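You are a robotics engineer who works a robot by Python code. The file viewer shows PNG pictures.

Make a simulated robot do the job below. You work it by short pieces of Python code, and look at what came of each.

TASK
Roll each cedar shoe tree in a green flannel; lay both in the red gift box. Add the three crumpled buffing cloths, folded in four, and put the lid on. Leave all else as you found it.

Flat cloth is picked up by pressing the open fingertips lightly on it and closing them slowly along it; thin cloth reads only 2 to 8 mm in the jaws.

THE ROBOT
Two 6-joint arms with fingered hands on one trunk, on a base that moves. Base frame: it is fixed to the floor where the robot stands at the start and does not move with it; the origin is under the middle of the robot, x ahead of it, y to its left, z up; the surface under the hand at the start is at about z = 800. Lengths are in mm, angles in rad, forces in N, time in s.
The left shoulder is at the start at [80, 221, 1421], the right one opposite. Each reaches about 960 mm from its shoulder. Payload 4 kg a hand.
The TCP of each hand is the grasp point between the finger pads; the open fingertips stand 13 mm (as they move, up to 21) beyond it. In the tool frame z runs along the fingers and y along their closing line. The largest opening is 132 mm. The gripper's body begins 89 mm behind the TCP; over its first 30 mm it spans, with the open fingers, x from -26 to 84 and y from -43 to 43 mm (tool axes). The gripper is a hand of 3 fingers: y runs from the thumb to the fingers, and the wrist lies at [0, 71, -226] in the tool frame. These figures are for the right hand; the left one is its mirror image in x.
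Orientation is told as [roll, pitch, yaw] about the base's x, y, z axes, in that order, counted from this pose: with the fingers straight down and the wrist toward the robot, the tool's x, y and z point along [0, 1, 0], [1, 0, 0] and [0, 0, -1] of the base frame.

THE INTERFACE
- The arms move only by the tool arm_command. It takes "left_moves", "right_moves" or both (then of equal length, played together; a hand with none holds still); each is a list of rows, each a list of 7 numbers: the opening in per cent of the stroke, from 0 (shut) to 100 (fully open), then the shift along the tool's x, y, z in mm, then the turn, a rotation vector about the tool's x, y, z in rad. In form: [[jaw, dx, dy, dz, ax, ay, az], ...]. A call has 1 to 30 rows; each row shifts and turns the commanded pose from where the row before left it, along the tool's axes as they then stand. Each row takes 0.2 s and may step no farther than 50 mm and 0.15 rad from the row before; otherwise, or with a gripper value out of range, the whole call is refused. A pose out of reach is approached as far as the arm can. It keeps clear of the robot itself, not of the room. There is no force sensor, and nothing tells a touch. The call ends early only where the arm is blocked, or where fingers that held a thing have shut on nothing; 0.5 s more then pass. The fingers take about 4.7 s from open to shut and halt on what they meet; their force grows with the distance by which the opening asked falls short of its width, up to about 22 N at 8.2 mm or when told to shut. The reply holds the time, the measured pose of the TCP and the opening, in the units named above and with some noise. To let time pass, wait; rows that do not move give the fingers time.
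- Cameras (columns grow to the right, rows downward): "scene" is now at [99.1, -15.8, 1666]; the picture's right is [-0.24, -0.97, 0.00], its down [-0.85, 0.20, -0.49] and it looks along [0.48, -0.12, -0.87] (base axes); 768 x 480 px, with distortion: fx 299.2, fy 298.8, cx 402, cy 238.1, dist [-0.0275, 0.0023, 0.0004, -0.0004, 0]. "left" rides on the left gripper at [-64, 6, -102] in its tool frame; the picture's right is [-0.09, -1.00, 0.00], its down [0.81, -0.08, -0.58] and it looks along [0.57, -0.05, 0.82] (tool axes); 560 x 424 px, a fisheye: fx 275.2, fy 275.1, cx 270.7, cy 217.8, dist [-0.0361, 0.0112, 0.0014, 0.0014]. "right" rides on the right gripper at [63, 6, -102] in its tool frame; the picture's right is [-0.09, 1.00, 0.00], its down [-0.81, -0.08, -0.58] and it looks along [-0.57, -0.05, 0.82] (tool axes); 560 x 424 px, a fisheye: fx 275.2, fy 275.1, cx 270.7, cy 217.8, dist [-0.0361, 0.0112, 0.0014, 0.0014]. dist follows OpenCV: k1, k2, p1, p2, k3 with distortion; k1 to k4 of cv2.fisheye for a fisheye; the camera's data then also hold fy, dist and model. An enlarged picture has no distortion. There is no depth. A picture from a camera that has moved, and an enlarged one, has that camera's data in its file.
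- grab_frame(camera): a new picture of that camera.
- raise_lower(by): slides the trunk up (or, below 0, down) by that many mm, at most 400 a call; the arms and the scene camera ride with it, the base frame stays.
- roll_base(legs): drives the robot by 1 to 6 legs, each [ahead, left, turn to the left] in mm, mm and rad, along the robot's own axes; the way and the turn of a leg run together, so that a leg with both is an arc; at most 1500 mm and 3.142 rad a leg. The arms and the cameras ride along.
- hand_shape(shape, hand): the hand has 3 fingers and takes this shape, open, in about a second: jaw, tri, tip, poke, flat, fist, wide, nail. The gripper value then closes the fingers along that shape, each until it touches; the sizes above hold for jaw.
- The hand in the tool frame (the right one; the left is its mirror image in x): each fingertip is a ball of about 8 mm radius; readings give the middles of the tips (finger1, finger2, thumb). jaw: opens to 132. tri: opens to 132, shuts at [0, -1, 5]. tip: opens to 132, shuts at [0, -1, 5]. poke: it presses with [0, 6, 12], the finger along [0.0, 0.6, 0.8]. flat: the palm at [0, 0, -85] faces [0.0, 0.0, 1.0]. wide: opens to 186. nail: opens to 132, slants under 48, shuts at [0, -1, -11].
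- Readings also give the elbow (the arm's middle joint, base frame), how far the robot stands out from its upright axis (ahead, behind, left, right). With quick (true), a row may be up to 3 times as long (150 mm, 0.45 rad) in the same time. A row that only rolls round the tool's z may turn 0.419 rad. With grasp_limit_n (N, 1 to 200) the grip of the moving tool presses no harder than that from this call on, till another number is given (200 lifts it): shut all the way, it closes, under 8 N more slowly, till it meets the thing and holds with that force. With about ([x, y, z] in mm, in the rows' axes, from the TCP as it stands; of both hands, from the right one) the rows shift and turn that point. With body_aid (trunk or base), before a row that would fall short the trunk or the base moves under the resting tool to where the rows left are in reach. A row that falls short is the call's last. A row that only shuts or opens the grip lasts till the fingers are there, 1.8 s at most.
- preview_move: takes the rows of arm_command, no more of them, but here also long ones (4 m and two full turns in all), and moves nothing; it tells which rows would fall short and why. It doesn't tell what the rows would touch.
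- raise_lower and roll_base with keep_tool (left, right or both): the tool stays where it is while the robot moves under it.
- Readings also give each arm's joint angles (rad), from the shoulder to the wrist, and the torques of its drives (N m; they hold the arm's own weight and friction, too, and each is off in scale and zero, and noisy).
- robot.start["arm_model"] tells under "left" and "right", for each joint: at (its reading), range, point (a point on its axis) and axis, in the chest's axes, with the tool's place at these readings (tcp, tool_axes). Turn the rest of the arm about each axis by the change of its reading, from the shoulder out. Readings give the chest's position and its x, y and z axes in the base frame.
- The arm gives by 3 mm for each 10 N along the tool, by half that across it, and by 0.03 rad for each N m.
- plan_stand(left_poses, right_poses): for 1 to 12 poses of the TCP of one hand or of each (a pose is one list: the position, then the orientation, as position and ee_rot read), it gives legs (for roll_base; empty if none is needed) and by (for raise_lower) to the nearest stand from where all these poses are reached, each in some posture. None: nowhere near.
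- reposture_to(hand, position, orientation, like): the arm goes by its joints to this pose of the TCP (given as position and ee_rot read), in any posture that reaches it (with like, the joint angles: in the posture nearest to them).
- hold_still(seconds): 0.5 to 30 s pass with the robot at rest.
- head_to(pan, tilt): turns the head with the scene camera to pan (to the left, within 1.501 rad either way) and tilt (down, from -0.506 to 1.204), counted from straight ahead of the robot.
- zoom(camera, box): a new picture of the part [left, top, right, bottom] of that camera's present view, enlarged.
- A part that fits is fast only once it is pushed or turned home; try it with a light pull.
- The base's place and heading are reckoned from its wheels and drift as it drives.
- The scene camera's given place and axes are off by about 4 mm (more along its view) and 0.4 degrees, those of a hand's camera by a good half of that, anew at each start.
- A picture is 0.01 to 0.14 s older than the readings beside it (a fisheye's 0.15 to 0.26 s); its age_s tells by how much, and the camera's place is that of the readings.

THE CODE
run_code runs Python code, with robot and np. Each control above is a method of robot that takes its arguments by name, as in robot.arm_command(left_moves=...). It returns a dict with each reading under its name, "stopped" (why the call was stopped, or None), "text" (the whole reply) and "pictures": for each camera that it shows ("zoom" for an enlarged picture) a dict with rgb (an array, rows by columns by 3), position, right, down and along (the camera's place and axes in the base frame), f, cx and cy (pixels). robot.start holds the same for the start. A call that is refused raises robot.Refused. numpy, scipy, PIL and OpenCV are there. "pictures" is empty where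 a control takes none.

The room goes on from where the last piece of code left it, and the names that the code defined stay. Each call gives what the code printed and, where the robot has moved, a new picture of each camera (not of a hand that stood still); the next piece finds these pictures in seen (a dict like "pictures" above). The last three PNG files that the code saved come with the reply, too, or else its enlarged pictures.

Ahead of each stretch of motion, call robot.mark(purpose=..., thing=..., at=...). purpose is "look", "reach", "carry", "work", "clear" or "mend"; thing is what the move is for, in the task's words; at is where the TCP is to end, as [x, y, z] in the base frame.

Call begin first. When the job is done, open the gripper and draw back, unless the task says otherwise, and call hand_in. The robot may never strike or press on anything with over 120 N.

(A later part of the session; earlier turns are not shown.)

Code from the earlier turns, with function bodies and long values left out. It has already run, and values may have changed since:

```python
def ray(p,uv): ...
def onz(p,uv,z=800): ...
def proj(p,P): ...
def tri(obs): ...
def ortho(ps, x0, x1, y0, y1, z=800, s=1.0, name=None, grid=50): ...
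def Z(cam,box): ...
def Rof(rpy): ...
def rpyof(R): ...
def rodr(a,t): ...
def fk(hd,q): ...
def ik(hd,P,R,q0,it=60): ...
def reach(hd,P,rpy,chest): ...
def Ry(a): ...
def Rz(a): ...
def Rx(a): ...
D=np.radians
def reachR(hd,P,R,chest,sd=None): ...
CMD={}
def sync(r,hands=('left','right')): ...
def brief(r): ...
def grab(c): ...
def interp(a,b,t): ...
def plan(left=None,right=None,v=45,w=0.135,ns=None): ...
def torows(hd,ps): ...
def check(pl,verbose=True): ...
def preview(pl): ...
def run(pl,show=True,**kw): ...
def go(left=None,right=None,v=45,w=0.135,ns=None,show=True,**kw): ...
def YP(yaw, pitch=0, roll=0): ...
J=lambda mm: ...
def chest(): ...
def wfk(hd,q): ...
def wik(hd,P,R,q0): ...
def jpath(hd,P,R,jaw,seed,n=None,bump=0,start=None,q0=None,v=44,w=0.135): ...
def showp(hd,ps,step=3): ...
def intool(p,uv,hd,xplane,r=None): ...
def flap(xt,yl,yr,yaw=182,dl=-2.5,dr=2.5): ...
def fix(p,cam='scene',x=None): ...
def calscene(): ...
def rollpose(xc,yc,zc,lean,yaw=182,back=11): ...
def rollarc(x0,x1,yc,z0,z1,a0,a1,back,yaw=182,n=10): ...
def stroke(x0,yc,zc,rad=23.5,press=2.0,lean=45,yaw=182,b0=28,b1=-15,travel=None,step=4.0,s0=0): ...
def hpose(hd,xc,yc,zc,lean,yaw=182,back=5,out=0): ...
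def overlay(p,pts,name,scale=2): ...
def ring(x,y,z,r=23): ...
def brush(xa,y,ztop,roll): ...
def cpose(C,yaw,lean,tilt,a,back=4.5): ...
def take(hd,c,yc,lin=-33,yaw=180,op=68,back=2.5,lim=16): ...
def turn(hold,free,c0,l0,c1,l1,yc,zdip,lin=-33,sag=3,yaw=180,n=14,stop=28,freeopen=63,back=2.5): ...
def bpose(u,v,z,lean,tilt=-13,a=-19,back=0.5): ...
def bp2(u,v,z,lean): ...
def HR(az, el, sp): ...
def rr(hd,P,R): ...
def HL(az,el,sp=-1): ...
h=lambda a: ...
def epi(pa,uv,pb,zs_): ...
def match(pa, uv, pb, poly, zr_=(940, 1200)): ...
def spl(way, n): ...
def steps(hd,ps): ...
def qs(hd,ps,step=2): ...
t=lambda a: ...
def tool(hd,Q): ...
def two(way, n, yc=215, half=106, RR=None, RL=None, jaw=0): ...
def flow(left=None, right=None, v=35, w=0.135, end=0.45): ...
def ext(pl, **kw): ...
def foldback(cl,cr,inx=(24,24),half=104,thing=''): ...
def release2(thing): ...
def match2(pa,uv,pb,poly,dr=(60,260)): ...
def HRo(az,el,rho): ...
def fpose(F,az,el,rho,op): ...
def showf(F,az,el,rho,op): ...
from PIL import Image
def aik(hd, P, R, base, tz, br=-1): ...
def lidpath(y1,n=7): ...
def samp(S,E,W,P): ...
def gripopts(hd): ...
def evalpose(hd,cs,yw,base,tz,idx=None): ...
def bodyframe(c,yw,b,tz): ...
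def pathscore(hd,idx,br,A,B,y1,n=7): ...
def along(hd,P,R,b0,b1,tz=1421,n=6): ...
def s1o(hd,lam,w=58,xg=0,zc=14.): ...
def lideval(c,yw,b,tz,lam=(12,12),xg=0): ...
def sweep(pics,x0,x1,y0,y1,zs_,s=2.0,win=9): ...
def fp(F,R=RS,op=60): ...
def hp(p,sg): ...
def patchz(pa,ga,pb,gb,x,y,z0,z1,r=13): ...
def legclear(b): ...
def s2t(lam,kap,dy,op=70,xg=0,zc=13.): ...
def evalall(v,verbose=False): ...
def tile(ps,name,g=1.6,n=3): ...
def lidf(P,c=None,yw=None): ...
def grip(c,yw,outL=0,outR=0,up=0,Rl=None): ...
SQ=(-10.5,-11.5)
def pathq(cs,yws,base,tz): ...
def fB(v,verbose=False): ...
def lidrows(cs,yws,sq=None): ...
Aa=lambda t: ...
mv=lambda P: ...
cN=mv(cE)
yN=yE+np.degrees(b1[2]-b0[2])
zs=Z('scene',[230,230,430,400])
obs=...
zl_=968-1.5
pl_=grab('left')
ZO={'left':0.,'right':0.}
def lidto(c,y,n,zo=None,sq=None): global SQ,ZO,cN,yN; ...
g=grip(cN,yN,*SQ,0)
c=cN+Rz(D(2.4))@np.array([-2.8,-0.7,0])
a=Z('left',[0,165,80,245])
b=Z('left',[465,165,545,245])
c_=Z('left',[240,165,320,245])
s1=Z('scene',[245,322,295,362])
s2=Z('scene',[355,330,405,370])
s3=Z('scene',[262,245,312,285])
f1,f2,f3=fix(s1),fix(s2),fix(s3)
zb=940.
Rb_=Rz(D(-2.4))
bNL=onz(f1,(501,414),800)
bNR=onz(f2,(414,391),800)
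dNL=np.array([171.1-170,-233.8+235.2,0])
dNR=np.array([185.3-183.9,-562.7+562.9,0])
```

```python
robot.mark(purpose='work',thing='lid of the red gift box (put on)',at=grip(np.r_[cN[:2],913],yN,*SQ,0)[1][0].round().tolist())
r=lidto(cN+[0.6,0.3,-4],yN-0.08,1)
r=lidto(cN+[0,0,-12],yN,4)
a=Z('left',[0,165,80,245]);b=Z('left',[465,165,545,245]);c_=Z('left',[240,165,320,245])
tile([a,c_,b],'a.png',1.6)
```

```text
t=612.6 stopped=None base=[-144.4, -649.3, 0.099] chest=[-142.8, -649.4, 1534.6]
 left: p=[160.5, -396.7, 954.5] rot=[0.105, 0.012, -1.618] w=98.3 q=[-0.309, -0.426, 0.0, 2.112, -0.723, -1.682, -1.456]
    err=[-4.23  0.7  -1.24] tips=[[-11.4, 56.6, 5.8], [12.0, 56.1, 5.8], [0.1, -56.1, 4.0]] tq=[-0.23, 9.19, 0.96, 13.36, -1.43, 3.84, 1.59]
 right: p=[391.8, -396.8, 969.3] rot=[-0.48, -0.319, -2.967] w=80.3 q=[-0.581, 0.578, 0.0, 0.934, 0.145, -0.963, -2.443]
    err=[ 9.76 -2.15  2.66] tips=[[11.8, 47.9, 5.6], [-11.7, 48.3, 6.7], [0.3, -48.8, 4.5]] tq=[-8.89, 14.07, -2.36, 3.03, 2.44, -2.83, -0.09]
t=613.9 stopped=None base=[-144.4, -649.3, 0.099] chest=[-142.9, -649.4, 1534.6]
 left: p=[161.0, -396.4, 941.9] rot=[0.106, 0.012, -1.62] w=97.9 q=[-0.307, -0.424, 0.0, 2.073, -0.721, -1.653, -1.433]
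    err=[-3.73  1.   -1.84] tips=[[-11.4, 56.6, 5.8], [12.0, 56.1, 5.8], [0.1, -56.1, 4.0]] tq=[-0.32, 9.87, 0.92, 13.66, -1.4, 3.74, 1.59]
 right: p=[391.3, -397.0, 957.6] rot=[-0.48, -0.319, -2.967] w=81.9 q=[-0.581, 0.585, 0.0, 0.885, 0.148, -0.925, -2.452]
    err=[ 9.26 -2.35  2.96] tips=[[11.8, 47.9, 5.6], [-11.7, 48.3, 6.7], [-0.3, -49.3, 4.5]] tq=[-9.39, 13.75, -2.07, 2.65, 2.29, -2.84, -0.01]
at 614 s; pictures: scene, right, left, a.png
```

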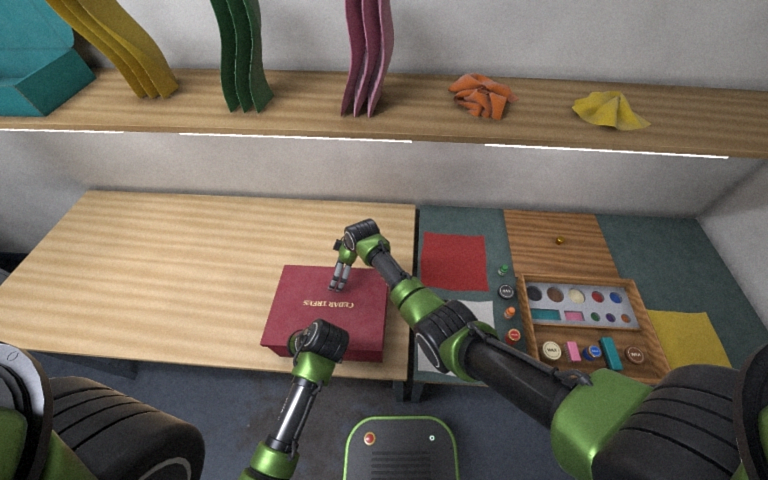

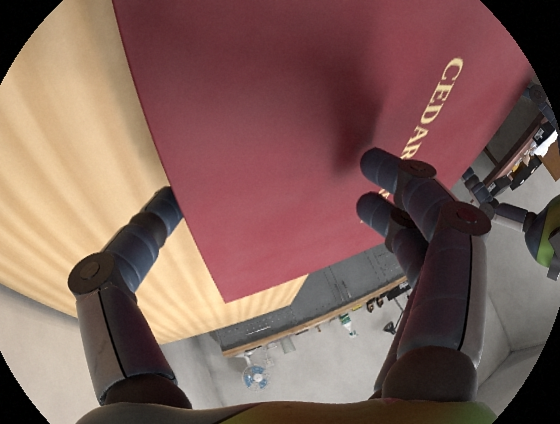

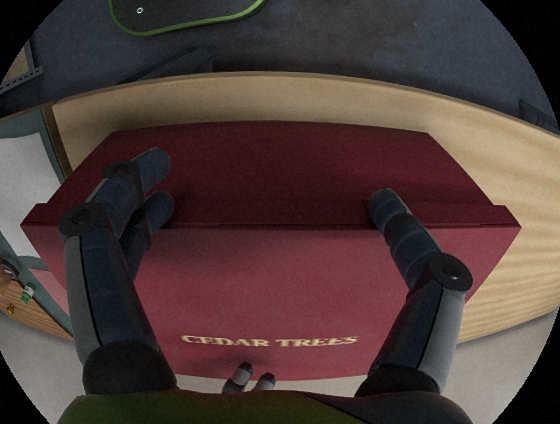

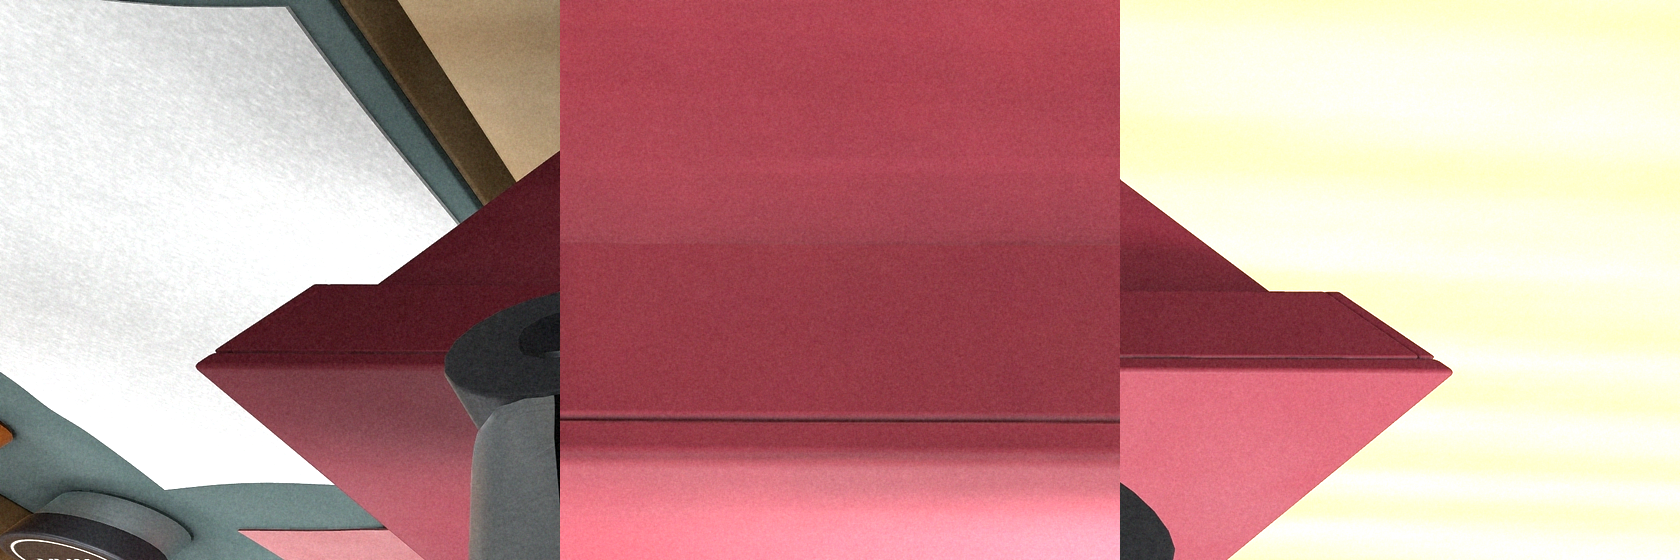

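```python
r=lidto(cN+[0,0,-15],yN,5)
a=Z('left',[0,165,80,245]);b=Z('left',[465,165,545,245]);d=Z('right',[120,130,280,290])
tile([a,b,d],'a.png',1.6)
```

```text
t=615.5 stopped=None base=[-144.4, -649.3, 0.099] chest=[-144.4, -650.3, 1534.8]
 left: p=[159.5, -396.6, 930.9] rot=[0.112, 0.014, -1.618] w=97.1 q=[-0.307, -0.428, 0.0, 2.04, -0.721, -1.625, -1.405]
    err=[-5.23  0.8   2.16] tips=[[-11.4, 56.6, 5.8], [11.4, 57.9, 4.1], [0.1, -56.1, 4.0]] tq=[-0.56, 9.43, 0.93, 10.52, -0.91, 4.04, 1.7]
 right: p=[393.5, -396.5, 944.9] rot=[-0.485, -0.314, -2.967] w=81.5 q=[-0.579, 0.607, 0.0, 0.805, 0.159, -0.862, -2.466]
    err=[11.46 -1.85  5.26] tips=[[11.8, 47.9, 5.6], [-11.7, 48.3, 6.7], [-0.3, -49.3, 4.5]] tq=[-10.06, 10.44, -2.7, 0.38, 2.33, -3.62, -0.18]
at 616 s; pictures: scene, right, left, a.png
```

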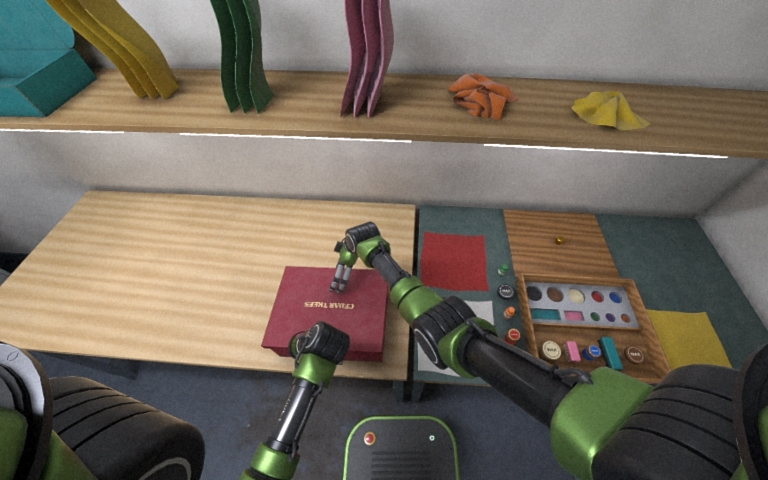

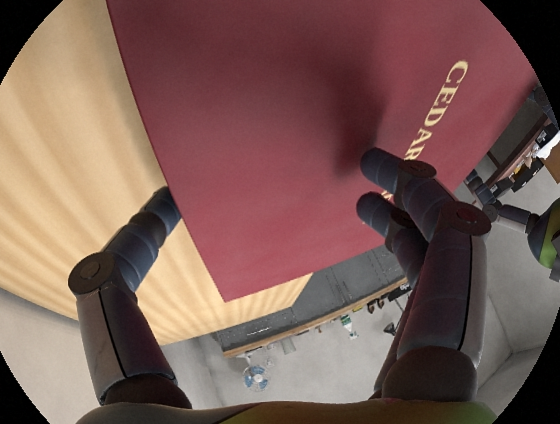

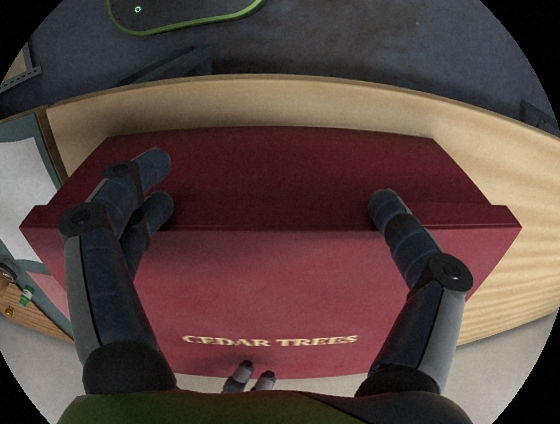

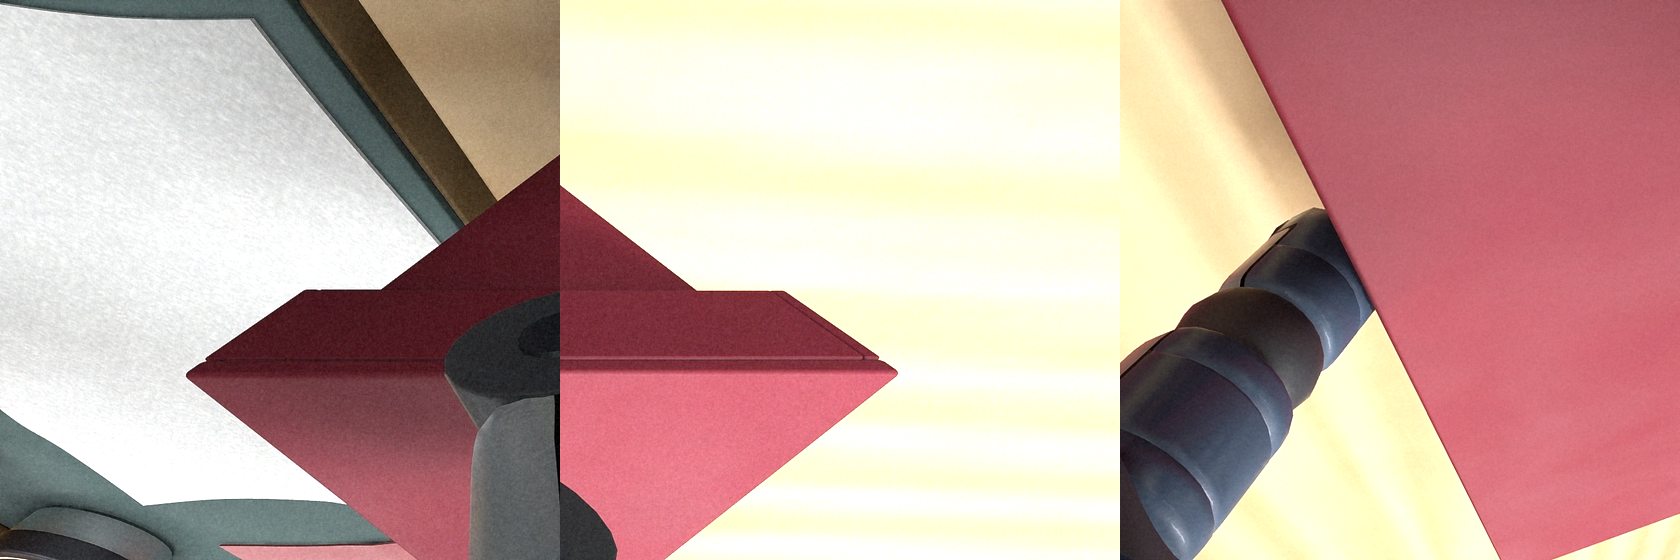

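```python
robot.mark(purpose='clear',thing='lid of the red gift box',at=[380,-620,1090])
r=lidto(cN+[0,0,2],yN,2,sq=(0,-1),zo={'left':0.5,'right':0.})
L0,RL0,_=CMD['left'];R0_,RR0,_=CMD['right']
pl=flow(left=[(L0+[-10,0,6],RL0,J(99)),(L0+[-12,20,55],RL0,J(99)),([190,-250,1070],YP(245,8,10),J(99))],
        right=[(R0_+[11,0,7],RR0,J(84)),(R0_+[12,-25,65],RR0,J(92)),([390,-620,1090],YP(165,-2,-22),J(99))],v=34,end=0.3)
for h_ in pl: print(h_,[p[0].round().tolist() for p in pl[h_][:5]])
assert check(pl)
r=run(pl)
zs=Z('scene',[235,240,425,385])
```

```text
t=616.6 stopped=None base=[-144.4, -649.3, 0.099] chest=[-142.4, -649.7, 1534.6]
 left: p=[155.0, -397.2, 931.4] rot=[0.119, 0.014, -1.623] w=97.9 q=[-0.318, -0.449, 0.0, 2.056, -0.721, -1.618, -1.391]
    err=[0.75 0.74 0.66] tips=[[-11.4, 56.6, 5.8], [11.2, 55.4, 5.2], [0.1, -56.1, 4.0]] tq=[-0.12, 2.93, 0.94, 8.9, -0.64, 1.68, 0.54]
 right: p=[399.0, -395.7, 945.4] rot=[-0.483, -0.333, -2.964] w=72.9 q=[-0.572, 0.641, 0.0, 0.754, 0.173, -0.86, -2.482]
    err=[ 6.48 -1.59  1.26] tips=[[11.8, 47.9, 5.6], [-11.7, 48.3, 6.7], [0.2, -40.7, 3.3]] tq=[-5.26, 18.15, -2.59, 4.84, 1.41, -1.51, -0.08]
left [[146.0, -398.0, 934.0], [140.0, -398.0, 950.0], [140.0, -388.0, 975.0], [145.0, -370.0, 993.0], [152.0, -351.0, 1008.0]]
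right [[403.0, -395.0, 948.0], [406.0, -391.0, 969.0], [405.0, -404.0, 997.0], [404.0, -431.0, 1017.0], [402.0, -461.0, 1032.0]]
left 11 rows; least margin 0.18 (10, 3) max dq 0.14 end q [ 0.36 -0.38  0.    2.38 -0.39 -1.24 -2.43] highest joint near shelf 0
right 11 rows; least margin 0.46 (1, 6) max dq 0.24 end q [-0.37  0.1   0.    1.98 -0.2  -1.36 -2.3 ] highest joint near shelf 1148
t=620.3 stopped=None base=[-144.4, -649.3, 0.099] chest=[-143.7, -650.4, 1534.6]
 left: p=[192.2, -251.2, 1069.2] rot=[0.175, 0.14, -2.016] w=100.2 q=[0.354, -0.384, 0.0, 2.381, -0.391, -1.232, -2.435]
    err=[ 2.2 -1.2 -0.8] tips=[[-12.0, 56.7, 5.7], [12.9, 57.2, 6.3], [-0.2, -58.0, 3.7]] tq=[0.43, 1.85, 0.89, 9.19, -0.32, 0.82, 0.02]
 right: p=[392.0, -622.9, 1090.1] rot=[-0.386, -0.038, 2.876] w=99.1 q=[-0.361, 0.105, 0.0, 1.984, -0.197, -1.367, -2.302]
    err=[ 2.  -2.9  0.1] tips=[[12.4, 58.0, 6.4], [-11.6, 57.2, 4.8], [-0.2, -58.6, 4.0]] tq=[-0.01, 13.16, -2.46, 7.24, -0.11, 0.57, -0.14]
at 620 s; pictures: scene, right, left, 825_zoom.png
```

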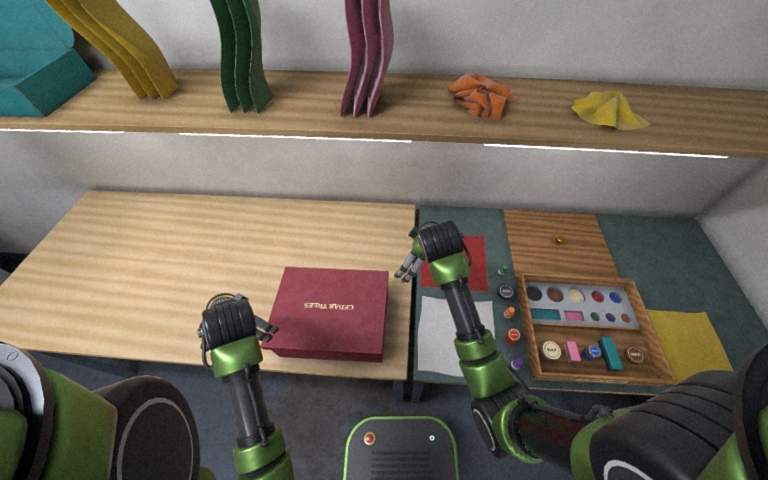

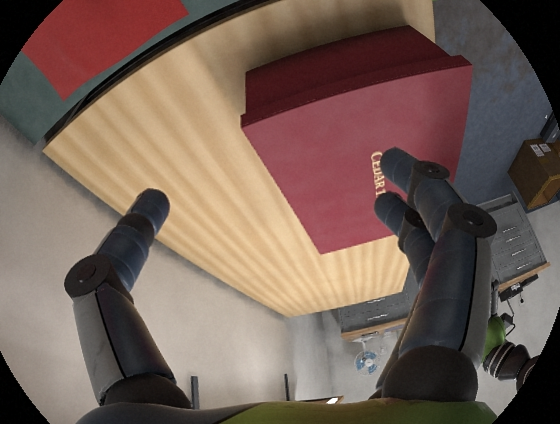

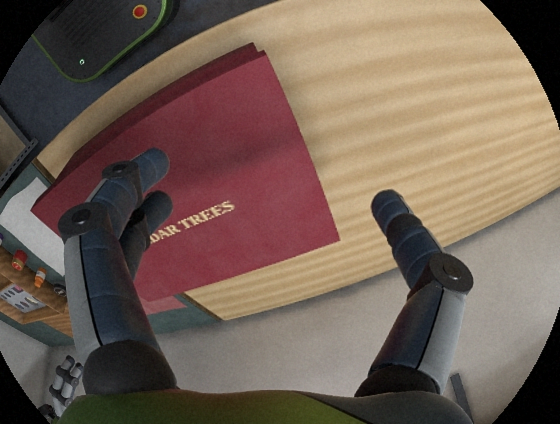

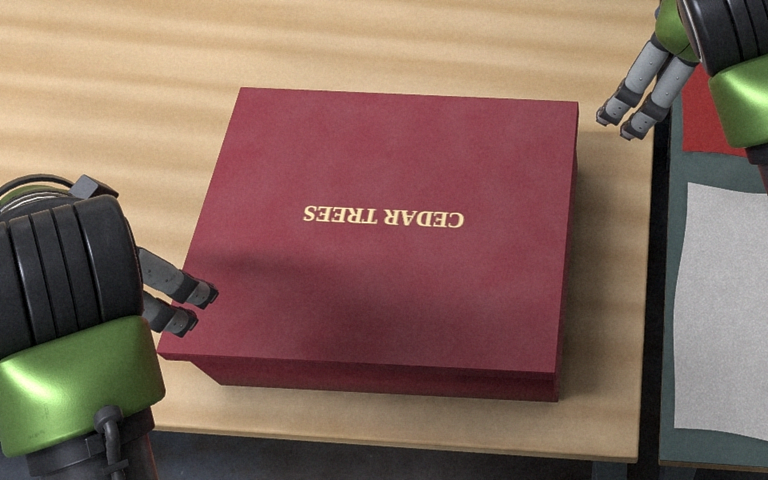

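```python
s=fix(zs);pR_=grab('right');pL_=grab('left')
print('FL',tri([(s,(240,87)),(pL_,(340,240)),(pR_,(321,254))]))
print('FR',tri([(s,(579,102)),(pR_,(242,127))]))
print('NR',tri([(s,(556,373)),(pR_,(472,66)),(pL_,(31,210))]))
print('NL',tri([(s,(156,352)),(pL_,(266,53))]))
print('top at 936',[onz(s,u,936).round(1).tolist() for u in [(240,87),(579,102),(556,373),(156,352)]])
print('box bottom',onz(s,(220,384),800).round(1),onz(s,(558,402),800).round(1))
a=Z('right',[215,50,315,150]);b=Z('right',[390,10,490,110]);c_=Z('left',[215,20,305,110]);tile([a,b,c_],'a.png',1.5)
```

```text
FL (array([ 421.23, -216.15,  935.55]), [0.7, 0.5, 0.4])
FR (array([ 433.67, -559.04,  938.88]), [0.6, 0.6])
NR (array([ 175.33, -567.01,  935.62]), [2.5, 2.4, 2.2])
NL (array([ 161.74, -226.05,  931.52]), [0.9, 0.9])
top at 936 [[421.8, -216.6, 936.0], [435.9, -558.5, 936.0], [175.5, -569.5, 936.0], [161.6, -228.2, 936.0]]
box bottom [ 170.  -234.9  800. ] [ 183.4 -563.2  800. ]
at 620 s; pictures: a.png
```

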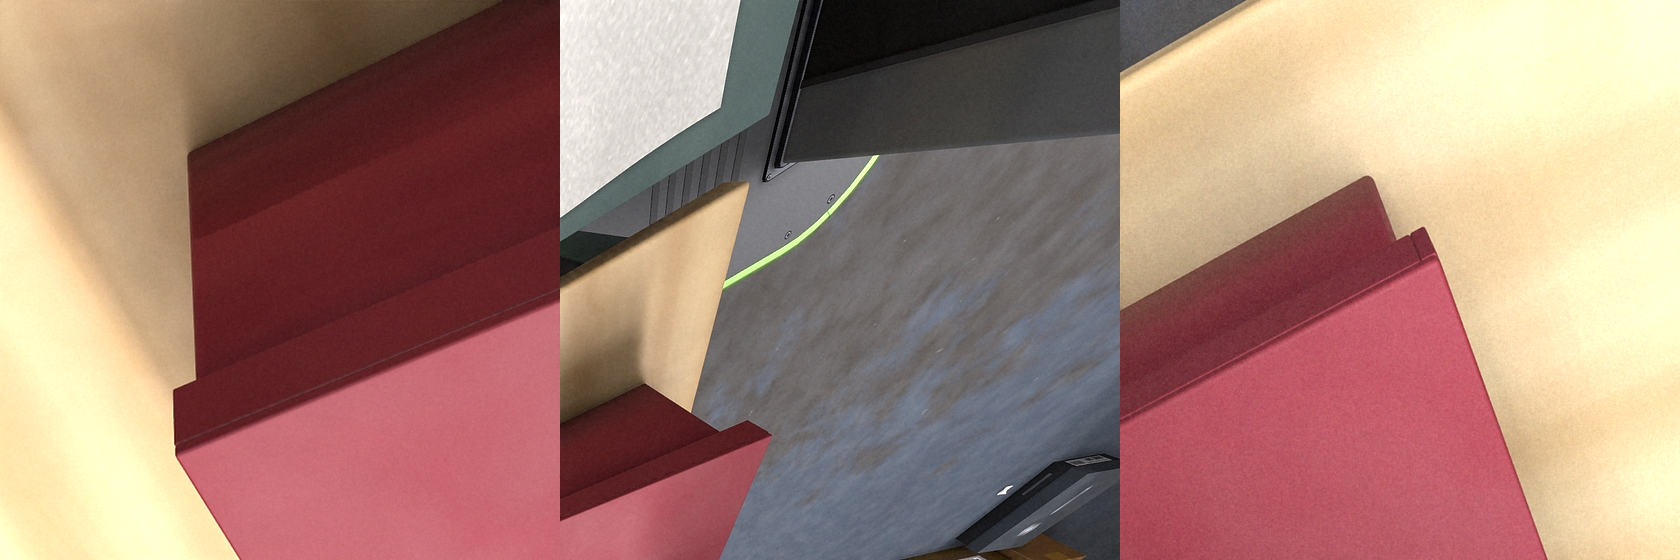

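Request:
hand_in()

```text
Handed in.
```

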